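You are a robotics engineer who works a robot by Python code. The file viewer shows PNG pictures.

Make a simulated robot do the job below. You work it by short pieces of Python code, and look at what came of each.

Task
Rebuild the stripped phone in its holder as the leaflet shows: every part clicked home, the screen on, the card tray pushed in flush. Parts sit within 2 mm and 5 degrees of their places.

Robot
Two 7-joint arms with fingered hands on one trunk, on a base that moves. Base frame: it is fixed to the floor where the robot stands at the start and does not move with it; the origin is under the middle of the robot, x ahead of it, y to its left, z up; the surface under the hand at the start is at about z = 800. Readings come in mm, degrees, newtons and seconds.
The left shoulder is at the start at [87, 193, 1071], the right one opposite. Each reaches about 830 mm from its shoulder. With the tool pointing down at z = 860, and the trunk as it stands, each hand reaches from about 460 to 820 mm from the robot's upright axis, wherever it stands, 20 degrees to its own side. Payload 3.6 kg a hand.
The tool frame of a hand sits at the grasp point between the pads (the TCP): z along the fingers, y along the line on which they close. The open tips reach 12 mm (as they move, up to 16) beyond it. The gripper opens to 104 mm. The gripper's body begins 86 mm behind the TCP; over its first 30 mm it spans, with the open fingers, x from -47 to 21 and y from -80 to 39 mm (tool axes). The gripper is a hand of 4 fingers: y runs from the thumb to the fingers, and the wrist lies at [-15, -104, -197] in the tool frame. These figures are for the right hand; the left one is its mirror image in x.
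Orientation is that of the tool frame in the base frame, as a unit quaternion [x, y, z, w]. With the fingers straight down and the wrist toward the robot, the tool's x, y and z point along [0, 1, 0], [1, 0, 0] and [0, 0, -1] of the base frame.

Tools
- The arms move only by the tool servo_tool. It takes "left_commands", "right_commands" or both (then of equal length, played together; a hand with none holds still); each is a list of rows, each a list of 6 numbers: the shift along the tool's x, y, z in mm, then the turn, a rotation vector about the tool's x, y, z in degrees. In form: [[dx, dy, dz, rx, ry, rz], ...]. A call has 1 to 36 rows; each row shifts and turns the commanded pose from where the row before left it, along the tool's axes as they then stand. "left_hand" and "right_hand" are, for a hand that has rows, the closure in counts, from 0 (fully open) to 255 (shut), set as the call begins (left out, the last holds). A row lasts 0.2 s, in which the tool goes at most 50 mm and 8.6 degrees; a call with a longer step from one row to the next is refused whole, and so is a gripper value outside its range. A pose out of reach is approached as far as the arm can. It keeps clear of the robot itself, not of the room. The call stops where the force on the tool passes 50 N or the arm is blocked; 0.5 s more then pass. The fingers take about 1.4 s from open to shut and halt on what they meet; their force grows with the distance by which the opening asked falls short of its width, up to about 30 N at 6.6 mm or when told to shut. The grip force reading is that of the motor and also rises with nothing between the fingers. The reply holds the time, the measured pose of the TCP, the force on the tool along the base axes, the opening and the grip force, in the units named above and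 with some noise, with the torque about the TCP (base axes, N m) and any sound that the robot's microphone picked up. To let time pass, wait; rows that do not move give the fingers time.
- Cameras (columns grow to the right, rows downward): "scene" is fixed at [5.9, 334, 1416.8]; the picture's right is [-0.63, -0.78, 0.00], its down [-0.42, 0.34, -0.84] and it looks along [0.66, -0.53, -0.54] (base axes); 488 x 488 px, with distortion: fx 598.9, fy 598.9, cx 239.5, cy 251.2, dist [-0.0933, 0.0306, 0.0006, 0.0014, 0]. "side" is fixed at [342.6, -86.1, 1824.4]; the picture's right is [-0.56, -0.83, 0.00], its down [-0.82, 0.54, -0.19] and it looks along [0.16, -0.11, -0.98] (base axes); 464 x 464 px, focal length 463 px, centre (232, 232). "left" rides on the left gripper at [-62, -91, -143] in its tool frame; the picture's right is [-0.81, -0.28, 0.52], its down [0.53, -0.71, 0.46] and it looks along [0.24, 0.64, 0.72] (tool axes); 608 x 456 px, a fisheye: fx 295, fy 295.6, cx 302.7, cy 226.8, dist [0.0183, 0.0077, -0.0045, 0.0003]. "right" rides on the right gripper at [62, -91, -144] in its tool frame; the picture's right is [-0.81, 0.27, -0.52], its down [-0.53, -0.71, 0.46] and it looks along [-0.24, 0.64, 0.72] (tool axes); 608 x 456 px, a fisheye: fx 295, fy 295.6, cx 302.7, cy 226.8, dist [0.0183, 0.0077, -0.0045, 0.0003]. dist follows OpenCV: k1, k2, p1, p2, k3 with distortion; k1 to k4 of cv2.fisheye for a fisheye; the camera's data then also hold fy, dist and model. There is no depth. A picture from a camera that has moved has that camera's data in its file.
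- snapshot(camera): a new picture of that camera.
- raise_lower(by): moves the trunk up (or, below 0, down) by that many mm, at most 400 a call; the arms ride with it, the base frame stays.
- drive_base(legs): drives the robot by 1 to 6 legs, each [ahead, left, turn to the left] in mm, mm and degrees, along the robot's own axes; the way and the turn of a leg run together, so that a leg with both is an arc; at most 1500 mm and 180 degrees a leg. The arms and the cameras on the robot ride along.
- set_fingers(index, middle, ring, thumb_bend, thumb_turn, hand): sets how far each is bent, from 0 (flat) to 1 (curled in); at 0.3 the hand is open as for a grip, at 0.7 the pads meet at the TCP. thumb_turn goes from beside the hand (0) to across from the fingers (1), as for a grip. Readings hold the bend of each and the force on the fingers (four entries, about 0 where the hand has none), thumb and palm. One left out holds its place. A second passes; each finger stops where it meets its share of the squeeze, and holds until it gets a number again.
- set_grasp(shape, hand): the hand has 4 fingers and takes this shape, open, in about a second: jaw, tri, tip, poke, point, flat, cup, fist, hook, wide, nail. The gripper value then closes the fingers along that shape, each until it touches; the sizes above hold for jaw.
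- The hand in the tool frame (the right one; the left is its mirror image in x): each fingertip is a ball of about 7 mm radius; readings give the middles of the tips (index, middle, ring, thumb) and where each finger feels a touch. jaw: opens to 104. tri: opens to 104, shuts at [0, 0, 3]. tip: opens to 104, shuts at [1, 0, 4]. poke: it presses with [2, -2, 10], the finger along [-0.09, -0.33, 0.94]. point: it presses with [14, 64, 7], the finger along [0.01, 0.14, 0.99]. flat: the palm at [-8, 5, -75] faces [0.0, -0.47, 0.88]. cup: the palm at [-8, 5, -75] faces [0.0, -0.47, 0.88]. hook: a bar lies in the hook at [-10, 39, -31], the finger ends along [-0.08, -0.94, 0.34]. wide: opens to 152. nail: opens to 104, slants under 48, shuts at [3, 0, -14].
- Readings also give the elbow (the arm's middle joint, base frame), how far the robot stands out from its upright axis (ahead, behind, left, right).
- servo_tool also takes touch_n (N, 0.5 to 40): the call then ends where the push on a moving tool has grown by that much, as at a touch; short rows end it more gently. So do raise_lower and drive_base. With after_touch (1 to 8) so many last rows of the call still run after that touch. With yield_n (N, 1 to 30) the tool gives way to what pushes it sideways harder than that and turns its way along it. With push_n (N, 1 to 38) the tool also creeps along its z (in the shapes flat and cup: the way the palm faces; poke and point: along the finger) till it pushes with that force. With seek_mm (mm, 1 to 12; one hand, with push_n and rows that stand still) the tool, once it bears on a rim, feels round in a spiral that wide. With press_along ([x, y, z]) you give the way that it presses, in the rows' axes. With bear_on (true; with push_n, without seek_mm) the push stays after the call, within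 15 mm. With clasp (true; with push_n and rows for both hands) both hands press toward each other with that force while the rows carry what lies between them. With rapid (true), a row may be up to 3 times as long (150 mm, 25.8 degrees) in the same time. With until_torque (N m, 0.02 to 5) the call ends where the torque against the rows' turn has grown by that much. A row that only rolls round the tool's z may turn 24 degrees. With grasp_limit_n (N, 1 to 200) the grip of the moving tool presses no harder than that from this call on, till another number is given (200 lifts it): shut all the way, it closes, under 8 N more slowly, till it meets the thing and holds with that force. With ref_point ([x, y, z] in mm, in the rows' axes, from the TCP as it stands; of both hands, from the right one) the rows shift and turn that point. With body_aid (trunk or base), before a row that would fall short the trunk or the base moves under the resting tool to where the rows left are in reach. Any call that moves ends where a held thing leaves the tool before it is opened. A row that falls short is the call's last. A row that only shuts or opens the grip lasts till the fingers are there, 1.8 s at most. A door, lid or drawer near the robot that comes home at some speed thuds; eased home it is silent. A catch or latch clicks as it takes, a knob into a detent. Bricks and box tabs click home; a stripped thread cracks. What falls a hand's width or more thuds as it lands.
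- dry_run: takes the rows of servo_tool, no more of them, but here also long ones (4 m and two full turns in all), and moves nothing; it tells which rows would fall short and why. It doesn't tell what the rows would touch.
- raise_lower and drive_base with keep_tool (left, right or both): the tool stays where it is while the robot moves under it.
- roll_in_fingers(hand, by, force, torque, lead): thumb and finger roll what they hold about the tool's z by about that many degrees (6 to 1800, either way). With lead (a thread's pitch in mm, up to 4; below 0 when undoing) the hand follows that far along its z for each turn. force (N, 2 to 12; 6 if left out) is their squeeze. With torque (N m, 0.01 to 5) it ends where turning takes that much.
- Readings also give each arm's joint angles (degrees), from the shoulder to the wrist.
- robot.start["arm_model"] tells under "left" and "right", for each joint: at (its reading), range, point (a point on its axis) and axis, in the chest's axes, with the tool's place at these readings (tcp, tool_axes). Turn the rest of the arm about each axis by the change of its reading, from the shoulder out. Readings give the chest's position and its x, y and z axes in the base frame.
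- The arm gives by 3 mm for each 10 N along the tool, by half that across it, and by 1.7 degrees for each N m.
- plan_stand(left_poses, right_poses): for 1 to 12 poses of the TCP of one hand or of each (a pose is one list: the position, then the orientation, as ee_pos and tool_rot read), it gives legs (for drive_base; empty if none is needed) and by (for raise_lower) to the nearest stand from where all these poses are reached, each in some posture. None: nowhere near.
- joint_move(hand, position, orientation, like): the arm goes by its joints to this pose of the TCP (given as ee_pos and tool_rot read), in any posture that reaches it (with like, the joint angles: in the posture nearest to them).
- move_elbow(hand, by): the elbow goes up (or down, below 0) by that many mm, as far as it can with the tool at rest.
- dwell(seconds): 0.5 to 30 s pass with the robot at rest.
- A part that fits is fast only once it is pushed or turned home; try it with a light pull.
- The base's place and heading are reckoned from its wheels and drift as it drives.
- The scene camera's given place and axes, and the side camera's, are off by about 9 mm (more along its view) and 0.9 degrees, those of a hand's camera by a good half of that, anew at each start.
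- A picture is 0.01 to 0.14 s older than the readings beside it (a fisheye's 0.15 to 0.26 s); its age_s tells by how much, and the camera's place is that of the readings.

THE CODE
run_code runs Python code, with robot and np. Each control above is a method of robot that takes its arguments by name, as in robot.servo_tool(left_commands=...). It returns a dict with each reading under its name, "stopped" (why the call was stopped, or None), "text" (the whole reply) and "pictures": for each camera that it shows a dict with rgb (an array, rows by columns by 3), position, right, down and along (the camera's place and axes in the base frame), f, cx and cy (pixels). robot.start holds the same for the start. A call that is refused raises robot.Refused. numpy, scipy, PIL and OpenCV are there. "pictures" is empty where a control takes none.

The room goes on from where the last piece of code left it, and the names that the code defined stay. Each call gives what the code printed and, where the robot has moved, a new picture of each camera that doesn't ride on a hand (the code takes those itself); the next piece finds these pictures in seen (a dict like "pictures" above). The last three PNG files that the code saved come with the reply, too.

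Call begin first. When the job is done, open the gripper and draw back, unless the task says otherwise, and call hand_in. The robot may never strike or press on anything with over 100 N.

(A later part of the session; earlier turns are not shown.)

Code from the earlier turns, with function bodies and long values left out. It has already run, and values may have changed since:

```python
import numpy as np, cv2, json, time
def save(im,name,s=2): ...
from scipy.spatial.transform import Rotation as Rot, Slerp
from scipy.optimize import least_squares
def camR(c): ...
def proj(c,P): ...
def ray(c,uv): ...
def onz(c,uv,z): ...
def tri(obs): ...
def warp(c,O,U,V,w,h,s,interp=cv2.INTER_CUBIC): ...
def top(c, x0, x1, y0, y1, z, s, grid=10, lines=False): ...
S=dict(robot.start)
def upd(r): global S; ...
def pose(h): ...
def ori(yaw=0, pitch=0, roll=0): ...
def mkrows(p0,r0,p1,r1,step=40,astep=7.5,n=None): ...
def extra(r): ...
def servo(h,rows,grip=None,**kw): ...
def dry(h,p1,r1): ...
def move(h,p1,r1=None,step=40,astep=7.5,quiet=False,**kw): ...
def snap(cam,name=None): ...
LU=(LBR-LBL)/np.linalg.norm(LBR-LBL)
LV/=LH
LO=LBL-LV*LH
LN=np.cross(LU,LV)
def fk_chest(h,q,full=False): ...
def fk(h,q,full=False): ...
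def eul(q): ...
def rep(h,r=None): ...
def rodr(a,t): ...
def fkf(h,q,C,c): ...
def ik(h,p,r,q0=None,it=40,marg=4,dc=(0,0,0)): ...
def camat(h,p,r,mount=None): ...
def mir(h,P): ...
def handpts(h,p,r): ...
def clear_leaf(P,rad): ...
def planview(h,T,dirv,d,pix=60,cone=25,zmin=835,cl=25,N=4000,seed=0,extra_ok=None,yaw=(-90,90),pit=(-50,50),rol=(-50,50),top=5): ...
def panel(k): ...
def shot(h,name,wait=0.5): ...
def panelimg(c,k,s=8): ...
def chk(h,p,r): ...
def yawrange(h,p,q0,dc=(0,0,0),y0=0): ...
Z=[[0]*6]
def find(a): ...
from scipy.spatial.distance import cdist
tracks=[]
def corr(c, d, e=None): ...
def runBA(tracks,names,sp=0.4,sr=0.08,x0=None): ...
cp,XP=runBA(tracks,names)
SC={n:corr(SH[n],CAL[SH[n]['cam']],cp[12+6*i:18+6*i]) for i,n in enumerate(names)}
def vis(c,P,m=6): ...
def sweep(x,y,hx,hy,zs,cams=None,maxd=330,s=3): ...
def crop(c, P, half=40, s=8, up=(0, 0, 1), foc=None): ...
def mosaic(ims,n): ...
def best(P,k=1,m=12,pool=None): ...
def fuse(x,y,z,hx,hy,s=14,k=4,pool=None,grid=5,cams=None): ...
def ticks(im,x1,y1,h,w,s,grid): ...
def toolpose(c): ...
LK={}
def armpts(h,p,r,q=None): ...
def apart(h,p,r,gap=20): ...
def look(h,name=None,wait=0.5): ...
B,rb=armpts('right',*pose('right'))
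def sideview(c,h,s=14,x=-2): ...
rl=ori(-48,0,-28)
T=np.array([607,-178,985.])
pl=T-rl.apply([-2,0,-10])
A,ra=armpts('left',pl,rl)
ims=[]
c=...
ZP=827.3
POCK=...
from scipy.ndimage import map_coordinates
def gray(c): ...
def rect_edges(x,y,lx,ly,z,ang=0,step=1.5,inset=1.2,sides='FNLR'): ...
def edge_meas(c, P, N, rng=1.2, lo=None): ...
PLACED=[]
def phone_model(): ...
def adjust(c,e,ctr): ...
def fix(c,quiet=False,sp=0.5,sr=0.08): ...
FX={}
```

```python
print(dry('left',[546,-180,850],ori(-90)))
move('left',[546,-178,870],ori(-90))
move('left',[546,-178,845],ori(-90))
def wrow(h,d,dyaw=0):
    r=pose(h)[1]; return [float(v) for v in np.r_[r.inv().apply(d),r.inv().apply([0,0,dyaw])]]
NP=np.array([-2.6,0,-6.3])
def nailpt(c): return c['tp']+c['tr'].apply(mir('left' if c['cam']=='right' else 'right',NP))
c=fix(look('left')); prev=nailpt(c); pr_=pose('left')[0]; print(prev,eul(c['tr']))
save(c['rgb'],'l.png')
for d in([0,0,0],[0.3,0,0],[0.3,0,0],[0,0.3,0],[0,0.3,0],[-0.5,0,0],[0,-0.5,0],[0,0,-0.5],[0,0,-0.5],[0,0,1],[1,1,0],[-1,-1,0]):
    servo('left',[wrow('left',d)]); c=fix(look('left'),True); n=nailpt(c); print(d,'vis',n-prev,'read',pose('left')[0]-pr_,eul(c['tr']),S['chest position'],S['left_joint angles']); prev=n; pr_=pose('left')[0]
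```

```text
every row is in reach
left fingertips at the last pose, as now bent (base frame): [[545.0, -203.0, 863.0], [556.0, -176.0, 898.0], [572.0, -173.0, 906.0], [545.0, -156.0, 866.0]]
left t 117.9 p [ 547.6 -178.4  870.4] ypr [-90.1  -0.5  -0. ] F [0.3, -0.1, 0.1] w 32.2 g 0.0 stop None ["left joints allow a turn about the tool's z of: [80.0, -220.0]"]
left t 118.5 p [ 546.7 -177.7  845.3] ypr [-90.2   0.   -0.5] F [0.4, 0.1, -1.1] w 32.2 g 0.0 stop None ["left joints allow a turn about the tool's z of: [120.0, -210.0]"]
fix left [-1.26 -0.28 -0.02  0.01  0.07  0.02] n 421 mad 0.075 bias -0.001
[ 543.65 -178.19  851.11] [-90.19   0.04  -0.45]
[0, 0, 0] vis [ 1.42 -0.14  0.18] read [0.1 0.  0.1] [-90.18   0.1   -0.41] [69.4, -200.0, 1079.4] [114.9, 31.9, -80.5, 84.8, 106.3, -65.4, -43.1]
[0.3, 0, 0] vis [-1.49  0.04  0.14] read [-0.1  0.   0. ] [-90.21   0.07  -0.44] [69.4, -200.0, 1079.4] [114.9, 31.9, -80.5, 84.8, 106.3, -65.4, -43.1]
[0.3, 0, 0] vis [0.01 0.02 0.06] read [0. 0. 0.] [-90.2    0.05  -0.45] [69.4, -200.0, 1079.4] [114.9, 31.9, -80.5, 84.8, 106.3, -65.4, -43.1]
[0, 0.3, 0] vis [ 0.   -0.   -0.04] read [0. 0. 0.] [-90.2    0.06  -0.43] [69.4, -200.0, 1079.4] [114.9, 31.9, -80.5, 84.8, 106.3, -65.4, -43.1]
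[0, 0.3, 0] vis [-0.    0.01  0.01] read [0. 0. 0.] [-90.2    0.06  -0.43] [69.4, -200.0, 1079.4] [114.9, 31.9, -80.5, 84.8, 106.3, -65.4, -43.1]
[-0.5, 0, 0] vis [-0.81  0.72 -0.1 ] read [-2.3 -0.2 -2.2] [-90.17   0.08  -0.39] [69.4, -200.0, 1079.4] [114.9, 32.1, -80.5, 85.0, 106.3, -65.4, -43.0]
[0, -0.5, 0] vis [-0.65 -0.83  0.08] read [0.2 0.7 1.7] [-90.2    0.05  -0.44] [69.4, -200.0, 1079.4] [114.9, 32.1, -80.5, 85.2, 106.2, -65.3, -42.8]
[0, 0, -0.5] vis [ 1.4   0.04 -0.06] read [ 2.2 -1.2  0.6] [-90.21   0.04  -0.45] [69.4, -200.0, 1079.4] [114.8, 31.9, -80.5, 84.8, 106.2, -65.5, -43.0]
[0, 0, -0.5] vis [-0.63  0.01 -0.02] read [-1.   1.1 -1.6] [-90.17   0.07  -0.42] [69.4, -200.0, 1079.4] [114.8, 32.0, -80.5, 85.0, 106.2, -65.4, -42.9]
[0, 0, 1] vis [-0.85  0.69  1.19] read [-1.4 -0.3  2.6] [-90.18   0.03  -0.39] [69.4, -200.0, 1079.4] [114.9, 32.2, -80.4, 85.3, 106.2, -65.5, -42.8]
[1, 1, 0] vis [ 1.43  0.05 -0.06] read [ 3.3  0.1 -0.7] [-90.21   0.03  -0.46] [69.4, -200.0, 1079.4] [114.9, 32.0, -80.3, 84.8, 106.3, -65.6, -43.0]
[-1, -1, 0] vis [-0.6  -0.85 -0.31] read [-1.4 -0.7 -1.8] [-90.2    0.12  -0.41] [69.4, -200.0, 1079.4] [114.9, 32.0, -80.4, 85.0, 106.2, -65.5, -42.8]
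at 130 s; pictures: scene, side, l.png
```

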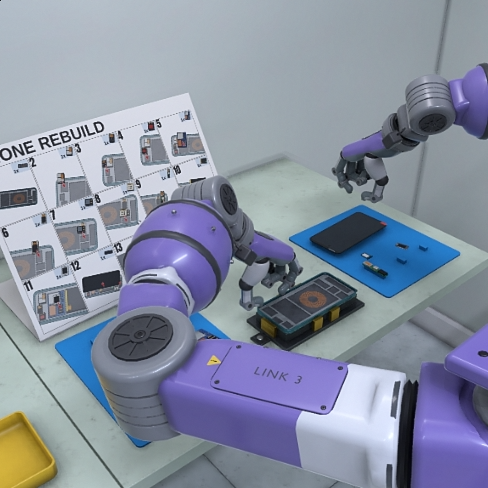

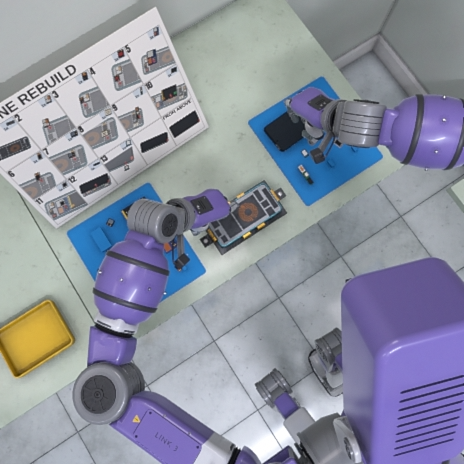

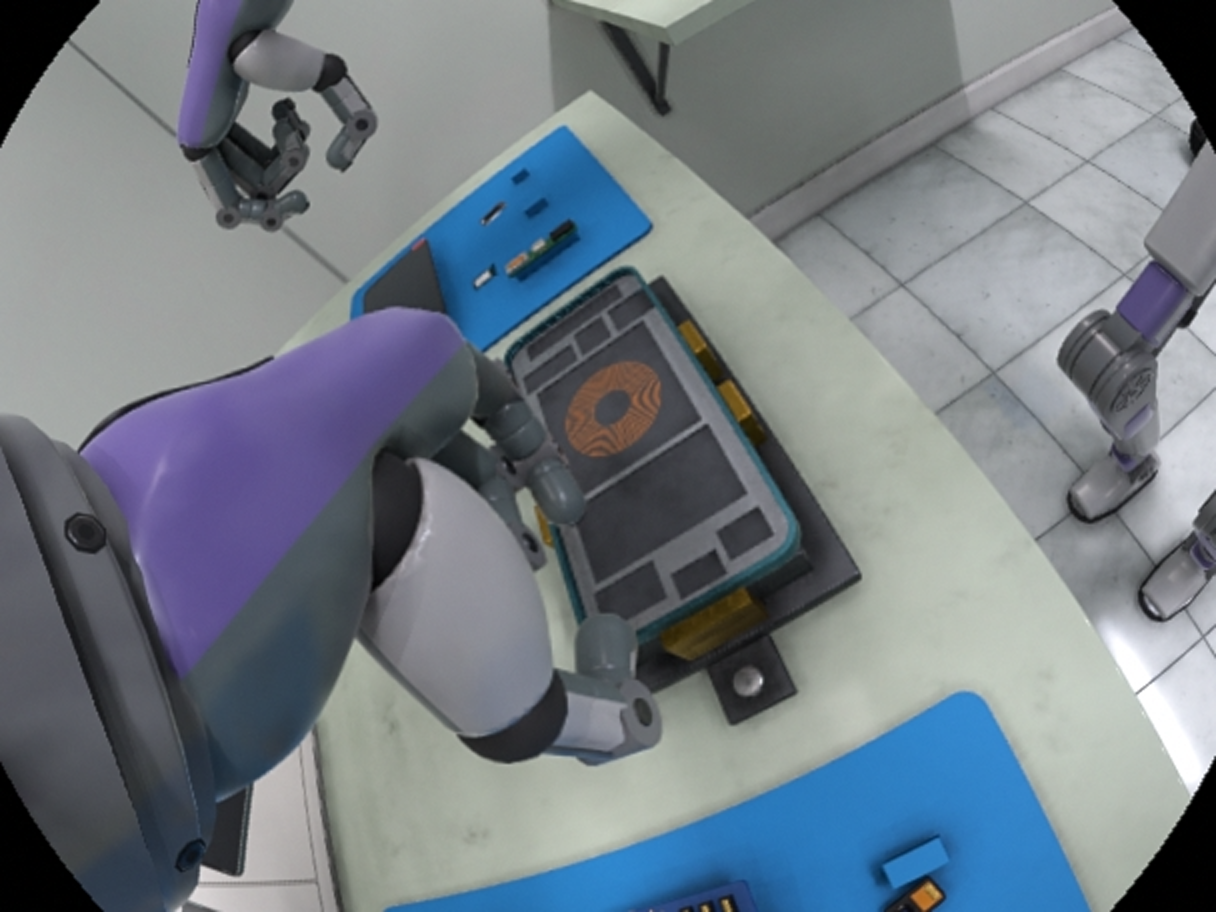

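```python
from scipy.ndimage import gaussian_filter1d
def coarse(c,P,N,R=3.0):
    g=cv2.GaussianBlur(gray(c),(0,0),0.6); bestv=(-1,0,0)
    def samp(Q):
        uv=proj(c,Q).astype(np.float32); return cv2.remap(g,uv[None,:,0],uv[None,:,1],cv2.INTER_LINEAR)[0]
    out=[]
    for ax in(0,1):
        m=np.abs(N[:,ax])>0.7; ds=np.arange(-R,R+.01,0.2); sc=[]
        for d in ds:
            Q=P[m].copy(); Q[:,ax]+=d; a=samp(Q+N[m]*0.6); b=samp(Q-N[m]*0.6); sc.append(np.clip(a-b,0,60).sum())
        out.append(ds[int(np.argmax(sc))])
    return -np.array(out)
def fix(c,quiet=False,sp=0.7,sr=0.06):
    P,N=phone_model(); gray(c); e=np.zeros(6); e[:2]=coarse(c,P,N)
    for rng in(0.9,0.6,0.5):
        cc=adjust(c,e,None); off,ok,uv=edge_meas(cc,P,N,rng)
        if ok.sum()<15: print('fix failed'); return c
        def f(e):
            Q=onz(adjust(c,e,None),uv[ok],ZP); r=((Q-P[ok])*N[ok]).sum(1)/0.15
            return np.r_[np.sign(r)*np.sqrt(np.log1p(r*r)),e[:3]/sp,e[3:]/sr]
        e=least_squares(f,e+1e-3,x_scale=[1,1,1,.2,.2,.2]).x
    o=adjust(c,e,None); off,ok,uv=edge_meas(o,P,N,0.5); o['tp'],o['tr']=toolpose(o)
    if not quiet: print('fix',c['cam'],e,'n',ok.sum(),(np.abs(N[ok,0])>.7).sum(),'mad',np.median(np.abs(off[ok])).round(3))
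    return o
def wrows(h,ds): return [wrow(h,d[:3],d[3] if len(d)>3 else 0) for d in ds]
c=fix(look('left')); prev=nailpt(c); print(prev)
tests=[[[0.4,0,0]],[[0.4,0,0]],[[0.6,0,0]],[[-0.6,0,0]],[[0,0.6,0]],[[0,-0.6,0]],[[0,0,2],[0.3,0,-2]],[[0,0,2],[0.3,0,-2]],[[0,0,2],[0,0.3,-2]],[[0,0,2],[0,0.3,-2]],[[0,0,2],[-0.6,-0.6,-2]],[[0,0,2],[0,0,-2]],[[0,0,2],[0,0,-2]],[[0,0,-1]],[[0,0,-1]],[[0,0,2]]]
for d in tests:
    servo('left',wrows('left',d)); c=fix(look('left'),True); n=nailpt(c); print(np.sum(d,0),len(d),'vis',n-prev,n,eul(c['tr']),S['left_joint angles']); prev=n
```

```text
fix left [-0.61 -0.29  1.67 -0.02 -0.02  0.05] n 423 177 mad 0.075
[ 542.83 -178.45  852.37]
[0.4 0.  0. ] 1 vis [ 0.02  0.04 -0.02] [ 542.85 -178.42  852.35] [-90.19   0.08  -0.42] [114.9, 32.0, -80.4, 85.0, 106.2, -65.5, -42.8]
[0.4 0.  0. ] 1 vis [0.62 0.83 0.06] [ 543.46 -177.59  852.41] [-90.19   0.05  -0.42] [114.8, 32.0, -80.3, 84.8, 106.2, -65.6, -43.0]
[0.6 0.  0. ] 1 vis [ 0.77 -0.67  0.02] [ 544.23 -178.27  852.44] [-90.21   0.03  -0.43] [114.9, 31.8, -80.3, 84.6, 106.2, -65.7, -43.1]
[-0.6  0.   0. ] 1 vis [-0.75  0.78 -0.04] [ 543.48 -177.48  852.39] [-90.17   0.03  -0.41] [114.8, 32.0, -80.3, 84.9, 106.2, -65.6, -43.0]
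[0.  0.6 0. ] 1 vis [-0.08 -0.11  0.09] [ 543.4  -177.6   852.48] [-90.18   0.01  -0.41] [114.8, 32.0, -80.3, 84.9, 106.2, -65.6, -43.0]
[ 0.  -0.6  0. ] 1 vis [0.03 0.03 0.  ] [ 543.42 -177.57  852.49] [-90.17   0.    -0.44] [114.8, 32.0, -80.3, 84.8, 106.2, -65.6, -43.0]
[0.3 0.  0. ] 2 vis [-0.01 -0.79 -0.79] [ 543.42 -178.36  851.69] [-90.2    0.06  -0.37] [114.7, 31.9, -80.3, 84.8, 106.1, -65.6, -43.0]
[0.3 0.  0. ] 2 vis [0.27 0.5  0.49] [ 543.68 -177.86  852.18] [-90.18   0.04  -0.4 ] [114.7, 31.9, -80.2, 84.8, 106.1, -65.7, -43.0]
[0.  0.3 0. ] 2 vis [-0.02 -0.06  0.57] [ 543.66 -177.92  852.75] [-90.18   0.    -0.38] [114.7, 31.9, -80.1, 84.8, 106.1, -65.8, -43.0]
[0.  0.3 0. ] 2 vis [-0.01 -0.07 -0.08] [ 543.66 -177.99  852.67] [-90.18   0.01  -0.36] [114.7, 31.9, -80.0, 84.7, 106.0, -65.8, -43.0]
[-0.6 -0.6  0. ] 2 vis [-0.66 -0.92 -1.25] [ 543.   -178.91  851.42] [-90.18   0.03  -0.41] [114.5, 31.8, -80.0, 84.9, 105.9, -65.7, -42.8]
[0 0 0] 2 vis [0.31 1.14 0.52] [ 543.31 -177.77  851.93] [-90.18   0.04  -0.39] [114.5, 32.0, -79.9, 84.9, 105.9, -65.8, -42.9]
[0 0 0] 2 vis [-0.04 -0.18  0.8 ] [ 543.26 -177.95  852.74] [-90.18   0.06  -0.38] [114.6, 31.9, -79.8, 84.9, 105.9, -65.9, -42.8]
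[ 0  0 -1] 1 vis [-0.03 -0.05 -1.38] [ 543.23 -178.    851.36] [-90.17   0.05  -0.39] [114.4, 31.9, -79.8, 84.9, 105.8, -65.8, -42.9]
[ 0  0 -1] 1 vis [ 0.   -0.04 -1.03] [ 543.23 -178.04  850.33] [-90.18   0.04  -0.38] [114.3, 31.9, -79.9, 84.9, 105.7, -65.7, -43.0]
[0 0 2] 1 vis [ 0.04 -0.01  1.34] [ 543.27 -178.04  851.67] [-90.21   0.05  -0.47] [114.4, 31.9, -79.8, 84.9, 105.8, -65.9, -42.9]
at 147 s; pictures: scene, side
```

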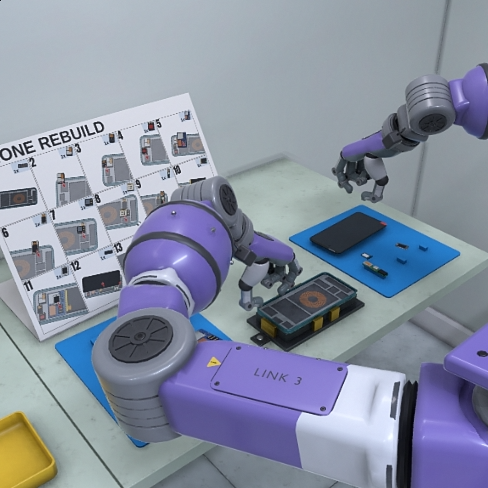

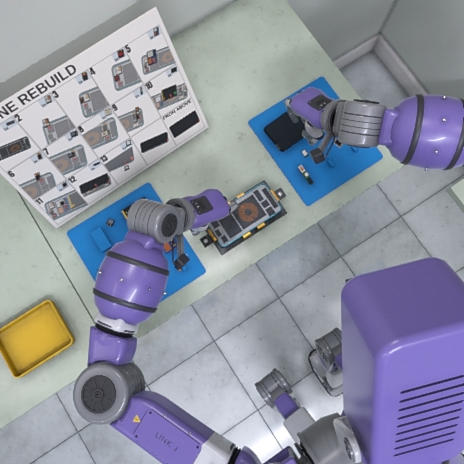

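```python
# landmark list
LM=[]
for t,X in zip(tracks,XP):
    e=[np.linalg.norm(proj(SC[n],X)-uv) for n,uv in t]
    dirs=np.array([(SC[n]['position']-X)/np.linalg.norm(SC[n]['position']-X) for n,uv in t])
    if max(e)<0.5 and (dirs@dirs.T).min()<0.96:
        leaf=abs((X-LO)@LN)<12 and X[0]>735
        if leaf or 798<X[2]<834: LM.append((X,leaf,[n for n,uv in t],dirs))
print(len(LM),sum(l[1] for l in LM))
# thin out
keep=[]
for l in sorted(LM,key=lambda l:-len(l[2])):
    if all(np.linalg.norm(l[0]-k[0])>(14 if l[1] else 5) for k in keep): keep.append(l)
LM=keep; print(len(LM),sum(l[1] for l in LM))
def patch(c,X,U,V,n,st):
    a=(np.arange(n)-(n-1)/2)*st; P=X+a[None,:,None]*U+a[:,None,None]*V
    uv=proj(c,P).astype(np.float32); return cv2.remap(gray(c),uv[...,0],uv[...,1],cv2.INTER_CUBIC)
def subpix(m):
    i,j=np.unravel_index(m.argmax(),m.shape)
    if i in(0,m.shape[0]-1) or j in(0,m.shape[1]-1): return None
    g=np.array([m[i+1,j]-m[i-1,j],m[i,j+1]-m[i,j-1]])/2; hxy=(m[i+1,j+1]+m[i-1,j-1]-m[i+1,j-1]-m[i-1,j+1])/4
    H=np.array([[m[i+1,j]+m[i-1,j]-2*m[i,j],hxy],[hxy,m[i,j+1]+m[i,j-1]-2*m[i,j]]])
    if np.linalg.eigvalsh(H).max()>-0.004: return None
    d=-np.linalg.solve(H,g)
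    if np.abs(d).max()>1: return None
    return i+d[0]-(m.shape[0]-1)/2,j+d[1]-(m.shape[1]-1)/2,m[i,j]
GONE=[]
def fixg(c,quiet=False,sp=0.7,sr=0.06):
    gray(c); Xs=[];uvs=[]
    for X,leaf,ns,dirs in LM:
        if any(np.linalg.norm(X[:2]-g[:2])<g[2] for g in GONE): continue
        d=c['position']-X; D=np.linalg.norm(d)
        if D>420 or -d@c['along']<0.3*D or not vis(c,X,8): continue
        k=int((dirs@d).argmax())
        if dirs[k]@d/D<0.8: continue
        U,V=(LU,LV) if leaf else (np.array([0,-1.,0]),np.array([-1.,0,0])); st=max(D,np.linalg.norm(SC[ns[k]]['position']-X))/295*0.7
        a=patch(SC[ns[k]],X,U,V,19,st); b=patch(c,X,U,V,19+18,st)
        s=subpix(cv2.matchTemplate(b,a,cv2.TM_CCOEFF_NORMED))
        if s is None or s[2]<0.85: continue
        Xs.append(X); uvs.append(proj(c,X+V*s[0]*st+U*s[1]*st))
    if len(Xs)<8: print('fixg failed',len(Xs)); return c
    Xs=np.array(Xs);uvs=np.array(uvs)
    def f(e,sc):
        r=(proj(adjust(c,e,None),Xs)-uvs).ravel()/sc
        return np.r_[np.sign(r)*np.sqrt(np.log1p(r*r))*sc/0.25,e[:3]/sp,e[3:]/sr]
    e=np.full(6,1e-3)
    for sc in(2,0.6,0.3): e=least_squares(f,e,args=(sc,),x_scale=[1,1,1,.2,.2,.2]).x
    o=adjust(c,e,None); o['tp'],o['tr']=toolpose(o)
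    if not quiet: print('fixg',c['cam'],e,'n',len(Xs),'med px',np.median(np.linalg.norm(proj(o,Xs)-uvs,axis=1)).round(2))
    return o
c0=look('left'); t0=time.time(); a=fix(c0); b=fixg(c0); print(nailpt(a),nailpt(b),time.time()-t0)
```

```text
514 342
174 78
fix left [-0.86  0.39  0.12  0.07 -0.03  0.06] n 424 183 mad 0.077
fixg left [-0.92  0.47 -0.06  0.05 -0.03  0.09] n 17 med px 0.2
[ 543.28 -178.01  851.6 ] [ 543.27 -177.94  851.45] 0.7222912311553955
at 148 s; pictures: scene, side
```

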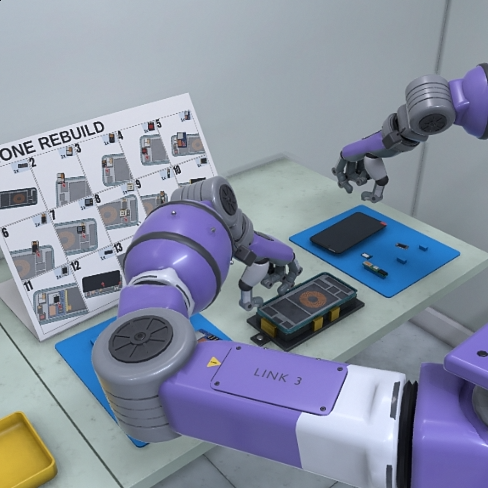

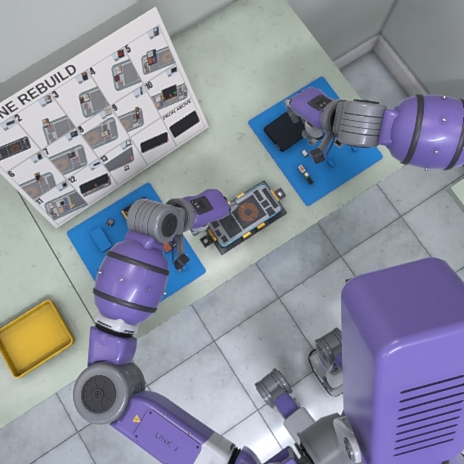

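```python
from scipy.spatial import ConvexHull
def boxc(x,y,yaw,lx,ly,z0,z1):
    return Rot.from_euler('z',yaw,degrees=True).apply([[a*lx/2,b*ly/2,0] for a,b in((1,1),(1,-1),(-1,-1),(-1,1))]*2)+np.array([[x,y,z1]]*4+[[x,y,z0]]*4)
def blue(c):
    if 'b' not in c: f=c['rgb'].astype(np.float32); c['b']=cv2.GaussianBlur(f[...,2]-f[...,0],(0,0),0.5)
    return c['b']
def fitbox(cams,v,free,iters=4,chan=blue,thr=12,rng=(2.5,1.5,1.2,1.2)):
    v=np.array(v,float); free=list(free)
    for it in range(iters):
        obs=[]
        for c in cams:
            uv=proj(c,boxc(*v)); hv=ConvexHull(uv).vertices; ctr=uv.mean(0)
            for a,b in zip(hv,np.roll(hv,-1)):
                d=uv[b]-uv[a]; Ld=np.linalg.norm(d)
                if Ld<7: continue
                n=np.array([d[1],-d[0]])/Ld; n*=np.sign(n@(uv[a]-ctr)); ss=np.linspace(2/Ld,1-2/Ld,int(Ld/2)); ts=np.arange(-rng[it],rng[it]+.01,0.1)
                C8=boxc(*v); p0=proj(c,C8[a]+ss[:,None]*(C8[b]-C8[a])); Q=p0[:,None]+n*ts[None,:,None]
                f=lambda Q:cv2.remap(chan(c),Q[...,0].astype(np.float32),Q[...,1].astype(np.float32),cv2.INTER_CUBIC)
                g=f(Q+n*0.7)-f(Q-n*0.7); k=g.argmax(1); ok=(g.max(1)>thr)&(k>0)&(k<len(ts)-1)
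                if ok.any(): obs.append((c,a,b,ss[ok],n,(p0+n*ts[k][:,None])[ok]))
        def res(x):
            w=v.copy(); w[free]=x; C8=boxc(*w)
            return np.concatenate([(proj(c,C8[a]+ss[:,None]*(C8[b]-C8[a]))-q)@n for c,a,b,ss,n,q in obs])
        s=least_squares(res,v[free],loss='cauchy',f_scale=0.3); v[free]=s.x
    return v,np.median(np.abs(s.fun)),len(s.fun)
INIT=dict(rcam=(597.9,24,106.8,23,14,802,807.6),fcam=(508.8,-59,196,16,9,802,807.4),ear=(582.8,78,180,15,11,802,807.2),spk=(679.6,13.8,212,15,16,802,807.6),sim=(532.3,-22,12.5,19,16,802,806.6),mot=(519,67.4,-77,27,12,802,807),cov=(554.7,-528.2,15,23.5,13.5,802,803.2),bat=(664.5,-49,0,56,62,811,816),scr=(648,-476,3.7,75,160,811,813.2))
BOX={}
for k,v in INIT.items():
    cams=[c for c in SC.values() if vis(c,boxc(v[0],v[1],v[2],v[3]+6,v[4]+6,v[5],v[6])) and np.linalg.norm(c['position']-[v[0],v[1],805])<330]
    if k=='scr': continue
    w,m,n=fitbox(cams,v,[0,1,2,5,6]); w2,m2,n2=fitbox(cams,v,range(7)); BOX[k]=w
    print(k,len(cams),w,round(m,2),'| free',w2,round(m2,2))
```

```text
rcam 5 [597.59  23.92 107.48  23.    14.   804.53 807.01] 0.19 | free [597.71  23.96 107.61  22.78  13.54 803.69 807.32] 0.14
fcam 10 [509.01 -59.09 195.44  16.     9.   804.3  806.75] 0.21 | free [509.05 -59.13 195.24  15.75   8.47 803.81 807.09] 0.2
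ear 3 [582.6   77.72 179.54  15.    11.   805.03 806.99] 0.25 | free [582.79  77.27 178.93  14.17  11.38 805.85 807.32] 0.16
spk 5 [679.87  14.15 212.76  15.    16.   804.24 807.08] 0.22 | free [679.72  14.1  211.98  14.42  15.44 803.98 807.66] 0.22
sim 7 [532.18 -22.    12.61  19.    16.   804.   806.69] 0.2 | free [532.18 -21.98  12.8   19.05  16.29 804.21 806.37] 0.19
mot 7 [519.16  67.78 -76.18  27.    12.   805.   806.77] 0.22 | free [519.16  67.78 -76.36  27.03  12.33 805.24 806.52] 0.21
cov 5 [ 554.79 -528.21   16.41   23.5    13.5   802.2   804.06] 0.27 | free [ 554.91 -528.34   16.27   24.29   14.15  802.68  803.25] 0.16
bat 6 [663.94 -50.98   0.18  56.    62.   814.86 815.23] 0.19 | free [668.48 -50.99   0.2   64.36  61.76 812.67 815.63] 0.19
at 148 s; pictures: none, as the robot has not moved
```

```python
save(fuse(560,10,811.3,85,105,7,cams=[SC[n] for n in('Ls0','Ls2','Ls1')],grid=10),'a.png',1)
L=[('Ls7',(567,2,806)),('Ls13',(504,-66,806)),('Ls6',(515,70,806)),('Ls6',(575,75,806)),('Ls7',(597,24,806)),('Ls7',(532,-22,806))]
save(mosaic([crop(SC[n],P,(22,18),11) for n,P in L],3),'b.png',1)
```

```text
at 148 s; pictures: a.png, b.png
```

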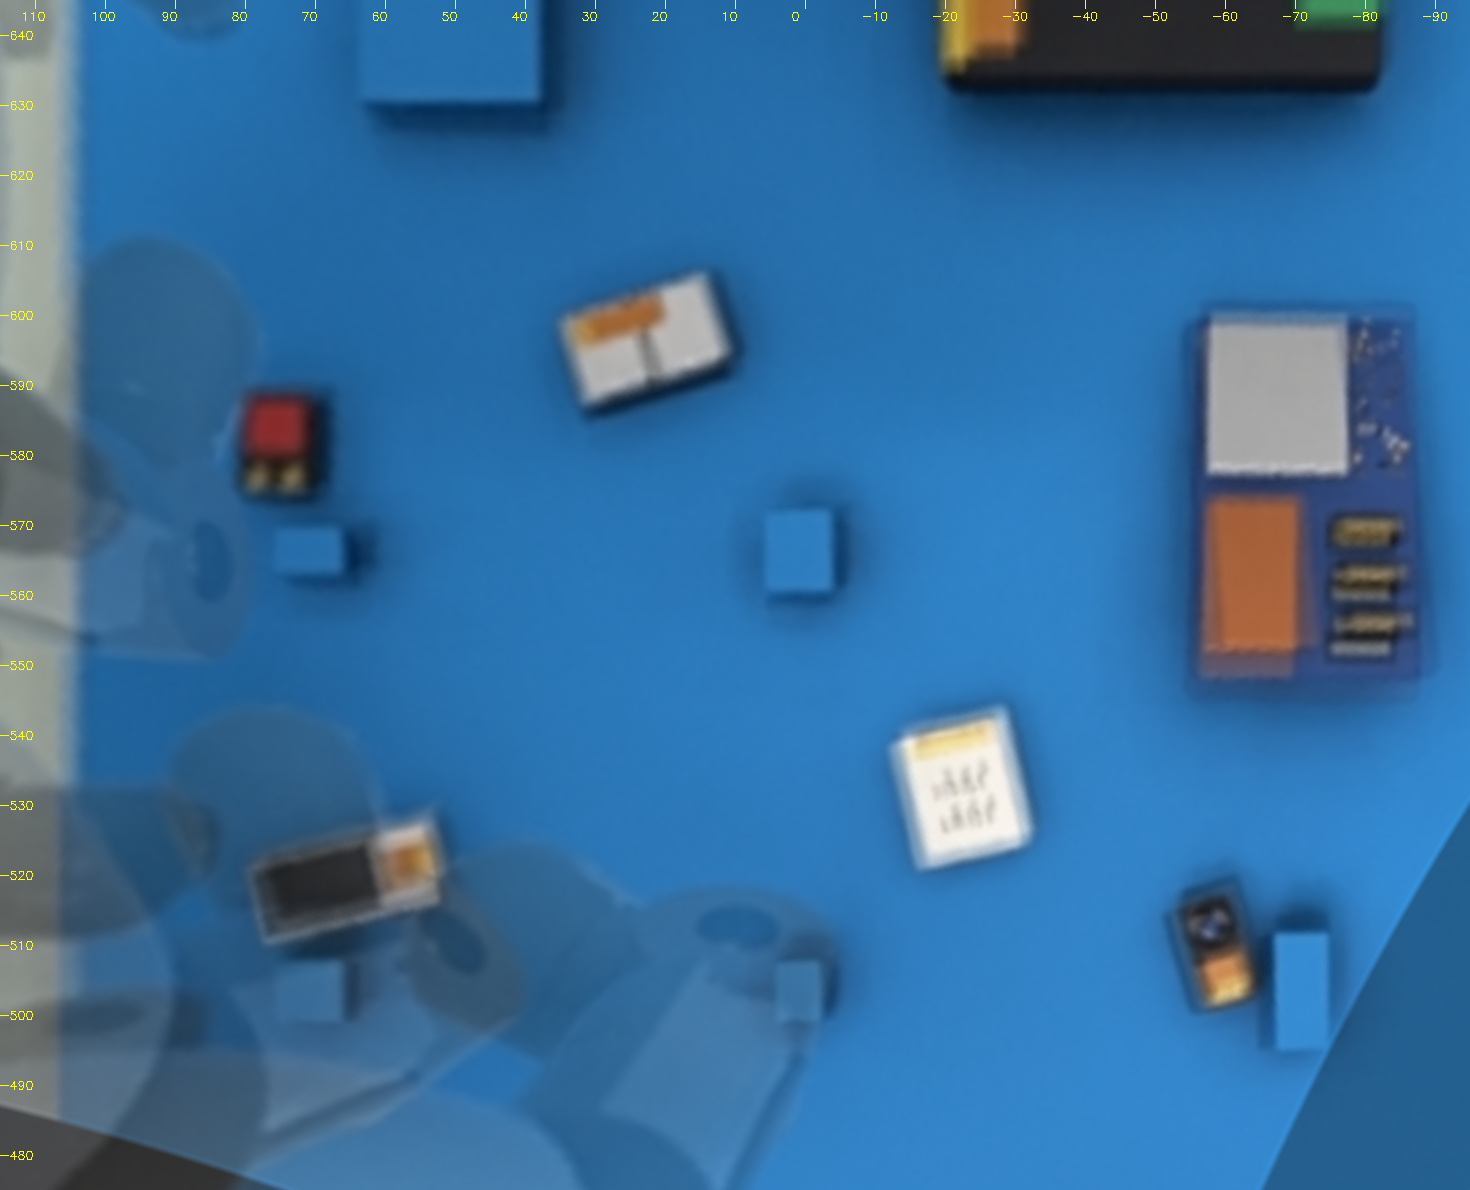

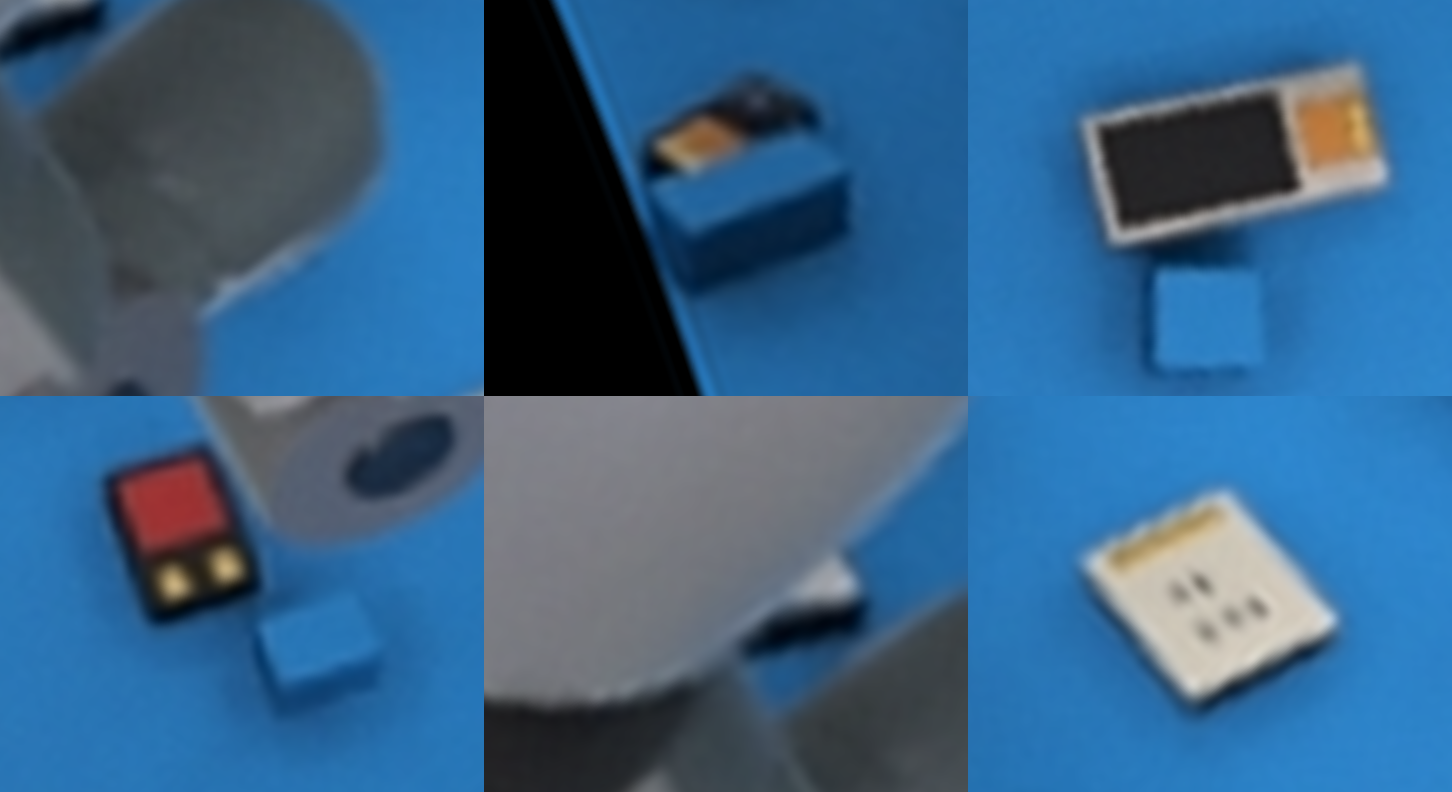

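```python
def NPh(h): return NP if h=='left' else NP*[-1,1,1]
def goto(h,N,r,**kw): return move(h,np.array(N,float)-r.apply(NPh(h)),r,**kw)
def vfix(h,name=None,ph=None,quiet=True,wait=0.5):
    c=look(h,wait=wait)
    if ph is None: ph=np.linalg.norm(nailpt(c)[:2]-[527,-243])<130
    c=fix(c,quiet) if ph else fixg(c,quiet)
    if name: LK[name]=c
    return c
def FM(h): return np.array(S.get(h+'_mean force',S[h+'_wrist_force']))
move('left',[546,-170,880],quiet=True)
servo('left',Z*2,grip=196)
goto('left',[545,35,860],ori(17))
goto('left',[545,35,812],ori(17))
c=vfix('left',quiet=False); print(nailpt(c),eul(c['tr']),FM('left'),S['left_fingertips'])
r=servo('left',wrows('left',[[0,0,-0.7]]*20),touch_n=1.5); rep('left',r)
c=vfix('left',quiet=False); print(nailpt(c),eul(c['tr']),FM('left'),S['left_fingertips'],S['left_finger forces'])
print(r['text'])
```

```text
left t 152.9 p [541.4  38.5 853. ] ypr [17.2 -0.3 -0. ] F [-1.1, 0.5, -0.2] w 24.4 g 0.1 stop None ["left joints allow a turn about the tool's z of: [220.0, -110.0]"]
left t 153.7 p [545.6  36.7 807.3] ypr [17.   0.5 -0.1] F [0.4, 0.3, 0.0] w 24.4 g 0.1 stop None ["left joints allow a turn about the tool's z of: [220.0, -110.0]"]
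fixg left [ 0.55 -0.3   0.39 -0.04  0.01 -0.07] n 70 med px 0.16
[546.36  34.14 814.18] [17.12  0.52 -0.04] [-0.09 -0.17  0.4 ] [[-1.5, 19.7, -14.1], [7.8, -4.4, -46.5], [24.6, -6.2, -56.1], [-2.0, -20.2, -15.2]]
left t 158.4 p [546.3  35.2 796.7] ypr [17.   0.5 -0.1] F [-0.1, 0.5, 1.7] w 23.6 g 0.1 stop stopped in row 18 (left hand): the force on the tool changed by as much as was asked; the commanded pose now lies on the row's line, as far along as the tool got ["left joints allow a turn about the tool's z of: [220.0, -110.0]", "stopped in row 18 (left hand): the force on the tool changed by as much as was asked; the commanded pose now lies on the row's line, as far along as the tool got"]
fixg left [-0.64 -0.06  0.41  0.03 -0.03 -0.09] n 61 med px 0.17
[546.82  33.08 803.42] [17.17  0.52 -0.02] [0.23 0.69 1.68] [[-2.6, 18.3, -13.0], [7.8, -4.4, -46.5], [24.6, -6.2, -56.1], [-2.0, -20.2, -15.2]] [2.3, 0.0, 0.0, 0.0, 0.0, 0.0]
time: 158.4
left_ee_pos: [546.3, 35.2, 796.7]
left_tool_rot: [0.595, 0.804, 0.003, 0.003]
left_wrist_force: [-0.1, 0.5, 1.7]
left_wrist_torque: [0.02, -0.02, 0.0]
left_width: 23.6
left_grasp_force: 0.1
left_shape: nail
left_bend: [0.71, 0.93, 0.95, 0.5, 1.0]
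left_finger forces: [1.7, 0.0, 0.0, 0.0, 0.0, 0.0]
left_fingertips: [[-2.6, 18.3, -13.0], [7.8, -4.4, -46.5], [24.6, -6.2, -56.1], [-2.0, -20.2, -15.2]]
left_touch: [[-5.9, 15.6, -6.3], -, -, -]
left_joint angles: [112.8, 59.3, -90.8, 117.1, 42.3, -75.6, 82.5]
left_elbow: [264.5, 246.3, 1035.1]
right_ee_pos: [599.2, -431.1, 920.1]
right_tool_rot: [0.706, 0.709, -0.002, 0.001]
right_wrist_force: [-1.1, 0.6, -0.3]
right_wrist_torque: [0.02, -0.02, -0.02]
right_width: 22.6
right_grasp_force: 0.1
right_shape: nail
right_bend: [0.72, 0.93, 0.95, 0.5, 1.0]
right_finger forces: [0.0, 0.0, 0.0, 0.1, 0.1, 0.0]
right_fingertips: [[1.3, 18.7, -13.1], [-8.8, -3.9, -47.6], [-25.2, -8.0, -54.2], [2.4, -18.4, -15.7]]
right_joint angles: [-31.1, 124.9, 66.3, 104.5, 72.6, -59.8, 55.5]
right_elbow: [277.4, -633.2, 1144.0]
left joints allow a turn about the tool's z of: [220.0, -110.0]
trunk travel left (down, up): [-299.0, 237.0]
robot x, y, heading: [-1.2, -197.7, 0.2]
stands out: [660.0, 284.0, 511.0, 508.0]
chest position: [69.4, -199.1, 1079.8]
chest axes: [[0.8261, 0.0032, -0.5635], [-0.0038, 1.0, 0.0], [0.5635, 0.0022, 0.8261]]
stopped in row 18 (left hand): the force on the tool changed by as much as was asked; the commanded pose now lies on the row's line, as far along as the tool got
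at 159 s; pictures: scene, side
```

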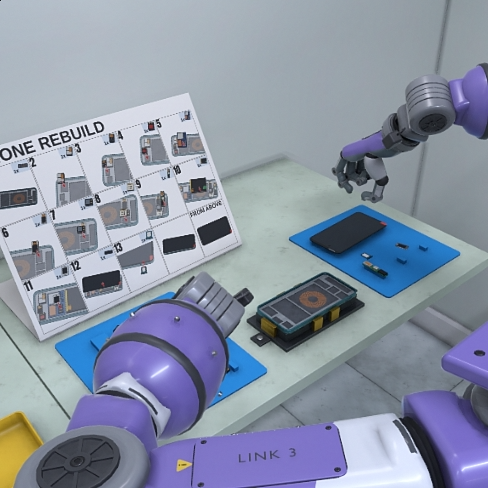

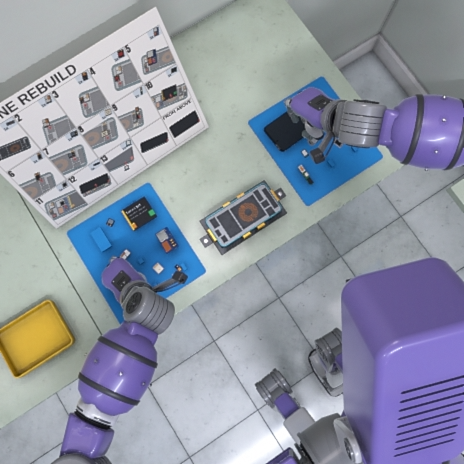

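```python
ZM=803.3
def step(h,d,n=None,dyaw=0,**kw):
    d=np.array(d,float); n=n or max(1,int(np.ceil(np.linalg.norm(d)/12)))
    return servo(h,[wrow(h,d/n,dyaw/n)]*n,**kw)
def align(h,N,r,tol=0.45,ztol=None,it=5,getp=None,quiet=False,ph=None):
    # visual servo of the nail point (or getp(c)) to N
    getp=getp or nailpt; ztol=ztol or tol
    for i in range(it+1):
        c=vfix(h,ph=ph); e=np.array(N,float)-getp(c); rv=np.degrees((c['tr'].inv()*r).as_rotvec())
        if (np.abs(e[:2]).max()<tol and abs(e[2])<ztol and np.abs(rv).max()<0.35) or i==it: break
        if np.abs(rv).max()<0.2: rv*=0
        servo(h,[[float(v) for v in np.r_[c['tr'].inv().apply(e*(1 if np.linalg.norm(e)>1.5 else 0.8)),rv]]])
    if not quiet: print('align',h,i,'at',getp(c),'err',e,'ypr',eul(c['tr']),'F',FM(h))
    return c
def tipmid(h):
    t=np.array(S[h+'_fingertips']); m=(t[0]+t[3])/2; m[2]=-6.3; return m
def drawbox(im,cam_v,v,col=(255,0,0)):
    pass
def vcam(c,P,half,s,up=(0,0,1)):
    P=np.array(P,float); d=P-c['position']; D=np.linalg.norm(d); d/=D
    U=np.cross(d,up)
    if np.linalg.norm(U)<0.25: U=np.cross(d,[1,0,0])
    U/=np.linalg.norm(U); V=np.cross(d,U); hw,hh=(half,half) if np.isscalar(half) else half
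    return dict(position=c['position'],right=U,down=V,along=d,f=D*s,cx=hw*s,cy=hh*s)
def show(c,P,half=(25,20),s=14,boxes=(),pts=(),gain=1.0):
    im=crop(c,P,half,s).copy(); v=vcam(c,P,half,s)
    if gain!=1: im=(255*(im/255.)**(1/gain)).astype(np.uint8)
    for B,col in boxes:
        uv=proj(v,B)
        E=[(0,1),(1,2),(2,3),(3,0)]+([(4,5),(5,6),(6,7),(7,4),(0,4),(1,5),(2,6),(3,7)] if len(B)==8 else [])
        for a,b in E: cv2.line(im,tuple((uv[a]*16).astype(int)),tuple((uv[b]*16).astype(int)),col,1,cv2.LINE_AA,4)
    for p in pts: cv2.circle(im,tuple(proj(v,p).astype(int)),3,(255,255,0),-1)
    return im
step('left',[0,0,22])
b=BOX['rcam']; yaw=b[2]-90; r=ori(yaw)
goto('left',[b[0],b[1]+0.5,825],r)
goto('left',[b[0],b[1]+0.5,814],r)
c=align('left',[b[0],b[1]+0.5,813],r)
c=align('left',[b[0],b[1]+0.5,805.0],r,ztol=0.3)
print(S['left_fingertips'],S['left_finger forces'])
save(show(c,[b[0],b[1],807],(30,25),16,[(boxc(b[0],b[1],b[2],23,14,ZM,807.5),(255,0,0))]),'a.png',1)
```

```text
left t 161.1 p [596.4  25.8 818. ] ypr [17.1 -0.1  0.2] F [-0.6, -0.3, 0.6] w 23.9 g 0.1 stop None ["left joints allow a turn about the tool's z of: [150.0, -130.0]"]
left t 161.8 p [595.5  26.5 808.3] ypr [17.7 -0.2  0.1] F [0.0, 1.6, -0.5] w 23.9 g 0.0 stop None ["left joints allow a turn about the tool's z of: [150.0, -130.0]"]
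align left 5 at [597.78  24.55 813.44] err [-0.19 -0.12 -0.44] ypr [17.62 -0.19  0.08] F [-0.03  0.24  0.  ]
align left 5 at [597.78  24.1  806.24] err [-0.19  0.33 -1.24] ypr [17.52  0.4  -0.11] F [ 1.21 -0.28 10.59]
[[-2.3, 20.1, -13.7], [7.8, -4.4, -46.5], [24.6, -6.2, -56.1], [-2.0, -20.2, -15.2]] [10.8, 0.0, 0.0, 0.0, 0.1, 0.0]
at 172 s; pictures: scene, side, a.png
```

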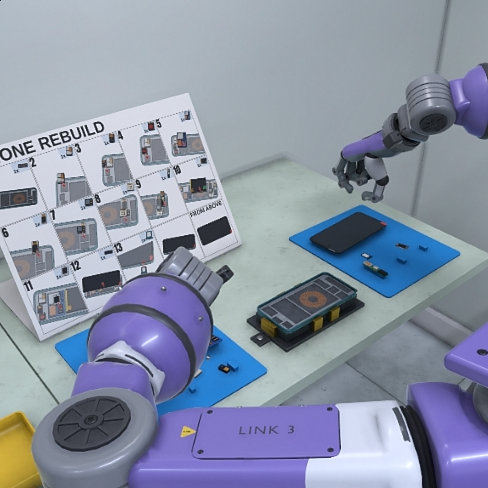

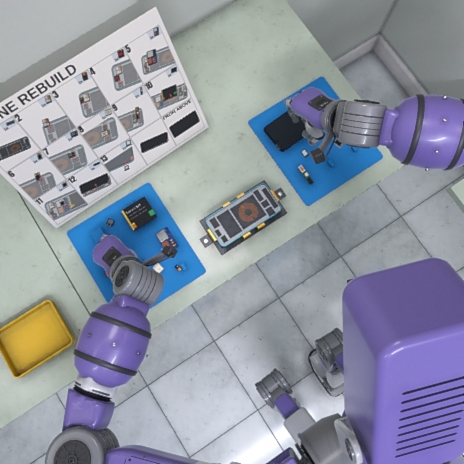

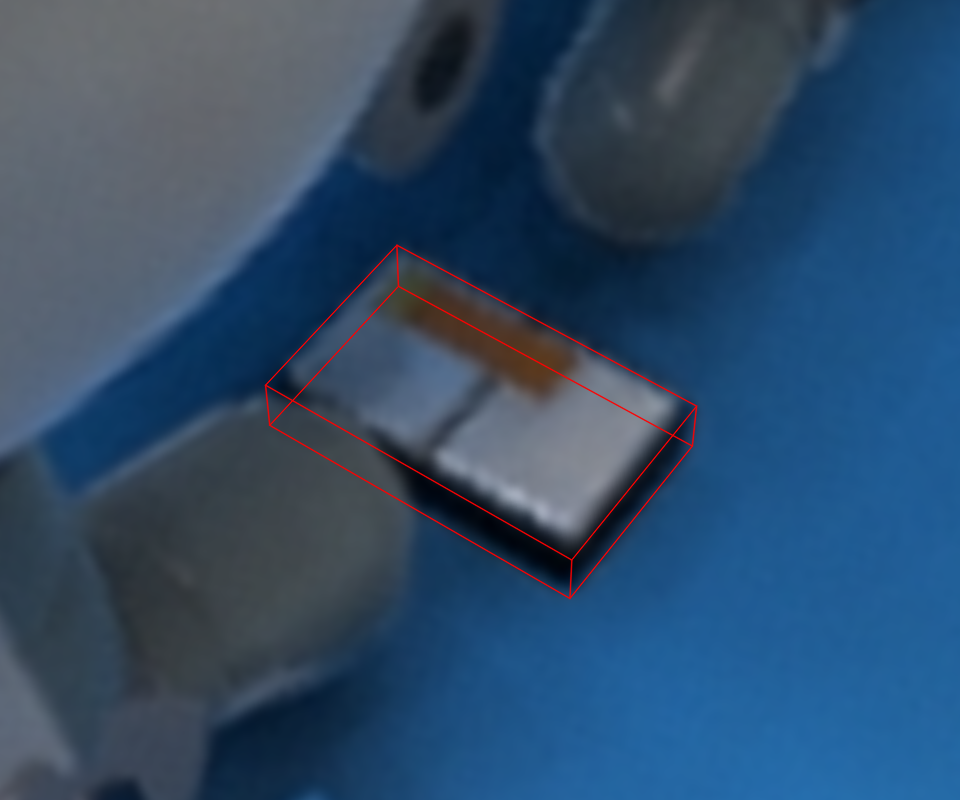

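```python
step('left',[0,0,25])
def align(h,N,r,tol=0.45,ztol=None,it=5,getp=None,quiet=False,ph=None,fmax=2.0):
    getp=getp or nailpt; ztol=ztol or tol
    for i in range(it+1):
        c=vfix(h,ph=ph); e=np.array(N,float)-getp(c); rv=np.degrees((c['tr'].inv()*r).as_rotvec())
        if fmax and np.linalg.norm(FM(h))>fmax: print('CONTACT',S[h+'_finger forces'],touch(h)); break
        if (np.abs(e[:2]).max()<tol and abs(e[2])<ztol and np.abs(rv).max()<0.35) or i==it: break
        if np.abs(rv).max()<0.2: rv*=0
        row=np.r_[c['tr'].inv().apply(e*(1 if np.linalg.norm(e)>1.5 else 0.8)),rv]; n=int(np.ceil(max(1,np.linalg.norm(row[:3])/(1.0 if e[2]<-2 else 5),np.abs(rv).max()/4)))
        kw=dict(touch_n=2) if (e[2]<-2 and fmax) else {}
        servo(h,[[float(v)/n for v in row]]*n,**kw)
    if not quiet: print('align',h,i,'at',getp(c),'err',e,'ypr',eul(c['tr']),'F',FM(h))
    return c
def touch(h): return [l for l in S['text'].split('\n') if l.startswith(h+'_touch')]
# obstacles: (x0,x1,y0,y1,top)
PED=[(560.4,572.4,-4.3,5.7),(562.9,570,65.7,75.7),(499,507.9,65.7,75.7),(499,507.9,-2.6,4.1),(495,511.9,-75,-66.9),(630.5,683,37.6,63.3),(558,575,-77,-65)]
def underside(w):
    # points of the fingers' underside, relative to the nail point: (lateral, along, height)
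    P=[]
    for sg,prof,hw in((1,[(-4.7,0),(4,0),(5,1.4),(10,2.6),(14,3.6),(18,4),(22,5.2),(25,9),(30,18)],7.5),(-1,[(-4.7,0.2),(4,0.2),(5,2),(12,3.4),(19,4.8),(25,5.4),(30,7),(34,11),(35,18)],8.5)):
        a,hh=np.array(prof).T
        for d in np.arange(-4.7,a[-1],1.0):
            for l in np.linspace(-hw,hw,9):
                if d<4.5: z=0 if abs(l)<=5 else 2.5
                else: z=np.interp(d,a,hh)+(0 if abs(l)<5.5 else 1.0)
                P.append((l,sg*(w/2+7+d),z))
    return np.array(P)
def nailmin(x,y,yaw,w,skip=(),obs=None):
    U=underside(w); a=np.radians(yaw); X=x+U[:,1]*np.cos(a)-U[:,0]*np.sin(a); Y=y+U[:,1]*np.sin(a)+U[:,0]*np.cos(a); out={}
    for i,(x0,x1,y0,y1) in enumerate(PED):
        m=(X>x0-.7)&(X<x1+.7)&(Y>y0-.7)&(Y<y1+.7)
        if m.any(): out['ped%d'%i]=round(811.3-U[m,2].min(),1)
    for k,b in BOX.items():
        if k in skip: continue
        q=Rot.from_euler('z',-b[2],degrees=True).apply(np.c_[X-b[0],Y-b[1],0*X]); m=(np.abs(q[:,0])<b[3]/2+.7)&(np.abs(q[:,1])<b[4]/2+.7)
        if m.any(): out[k]=round(b[6]+.4-U[m,2].min(),1)
    return out
BOX['bat']=np.array([664.3,-51,0.2,56,62,811.3,815.8]); BOX['mb']=np.array([575,-71.5,0,56,32,803,820])
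for k in('rcam','fcam','ear','mot','spk','sim'):
    b=BOX[k]
    for dy in(0,90,180,270):
        w=(b[3] if dy%180==0 else b[4])+4; print(k,'rel',dy,'yaw',round((b[2]+dy+180)%360-180),nailmin(b[0],b[1],b[2]+dy,w,[k]))
```

```text
rcam rel 0 yaw 107 {'ear': np.float64(793.3)}
rcam rel 90 yaw -163 {'ped0': np.float64(805.9), 'ped5': np.float64(806.5)}
rcam rel 180 yaw -73 {'ear': np.float64(800.9)}
rcam rel 270 yaw 17 {'ped0': np.float64(806.0), 'ped5': np.float64(806.9)}
fcam rel 0 yaw -165 {'ped4': np.float64(811.3), 'mb': np.float64(814.5)}
fcam rel 90 yaw -75 {'ped4': np.float64(811.3)}
fcam rel 180 yaw 15 {'ped4': np.float64(811.3), 'mb': np.float64(814.7)}
fcam rel 270 yaw 105 {'ped4': np.float64(811.3)}
ear rel 0 yaw 180 {'ped1': np.float64(811.3)}
ear rel 90 yaw -90 {'rcam': np.float64(789.7)}
ear rel 180 yaw 0 {'ped1': np.float64(811.3)}
ear rel 270 yaw 90 {'rcam': np.float64(799.6)}
mot rel 0 yaw -76 {}
mot rel 90 yaw 14 {'ped1': np.float64(795.4), 'ped2': np.float64(811.3)}
mot rel 180 yaw 104 {}
mot rel 270 yaw -166 {'ped1': np.float64(804.8), 'ped2': np.float64(811.3)}
spk rel 0 yaw -147 {}
spk rel 90 yaw -57 {'ped5': np.float64(808.6), 'bat': np.float64(811.1)}
spk rel 180 yaw 33 {'bat': np.float64(805.9)}
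spk rel 270 yaw 123 {'ped5': np.float64(809.1), 'bat': np.float64(810.7)}
sim rel 0 yaw 13 {}
sim rel 90 yaw 103 {'mb': np.float64(814.6)}
sim rel 180 yaw -167 {'ped0': np.float64(805.2)}
sim rel 270 yaw -77 {'mb': np.float64(815.3)}
at 173 s; pictures: scene, side
```

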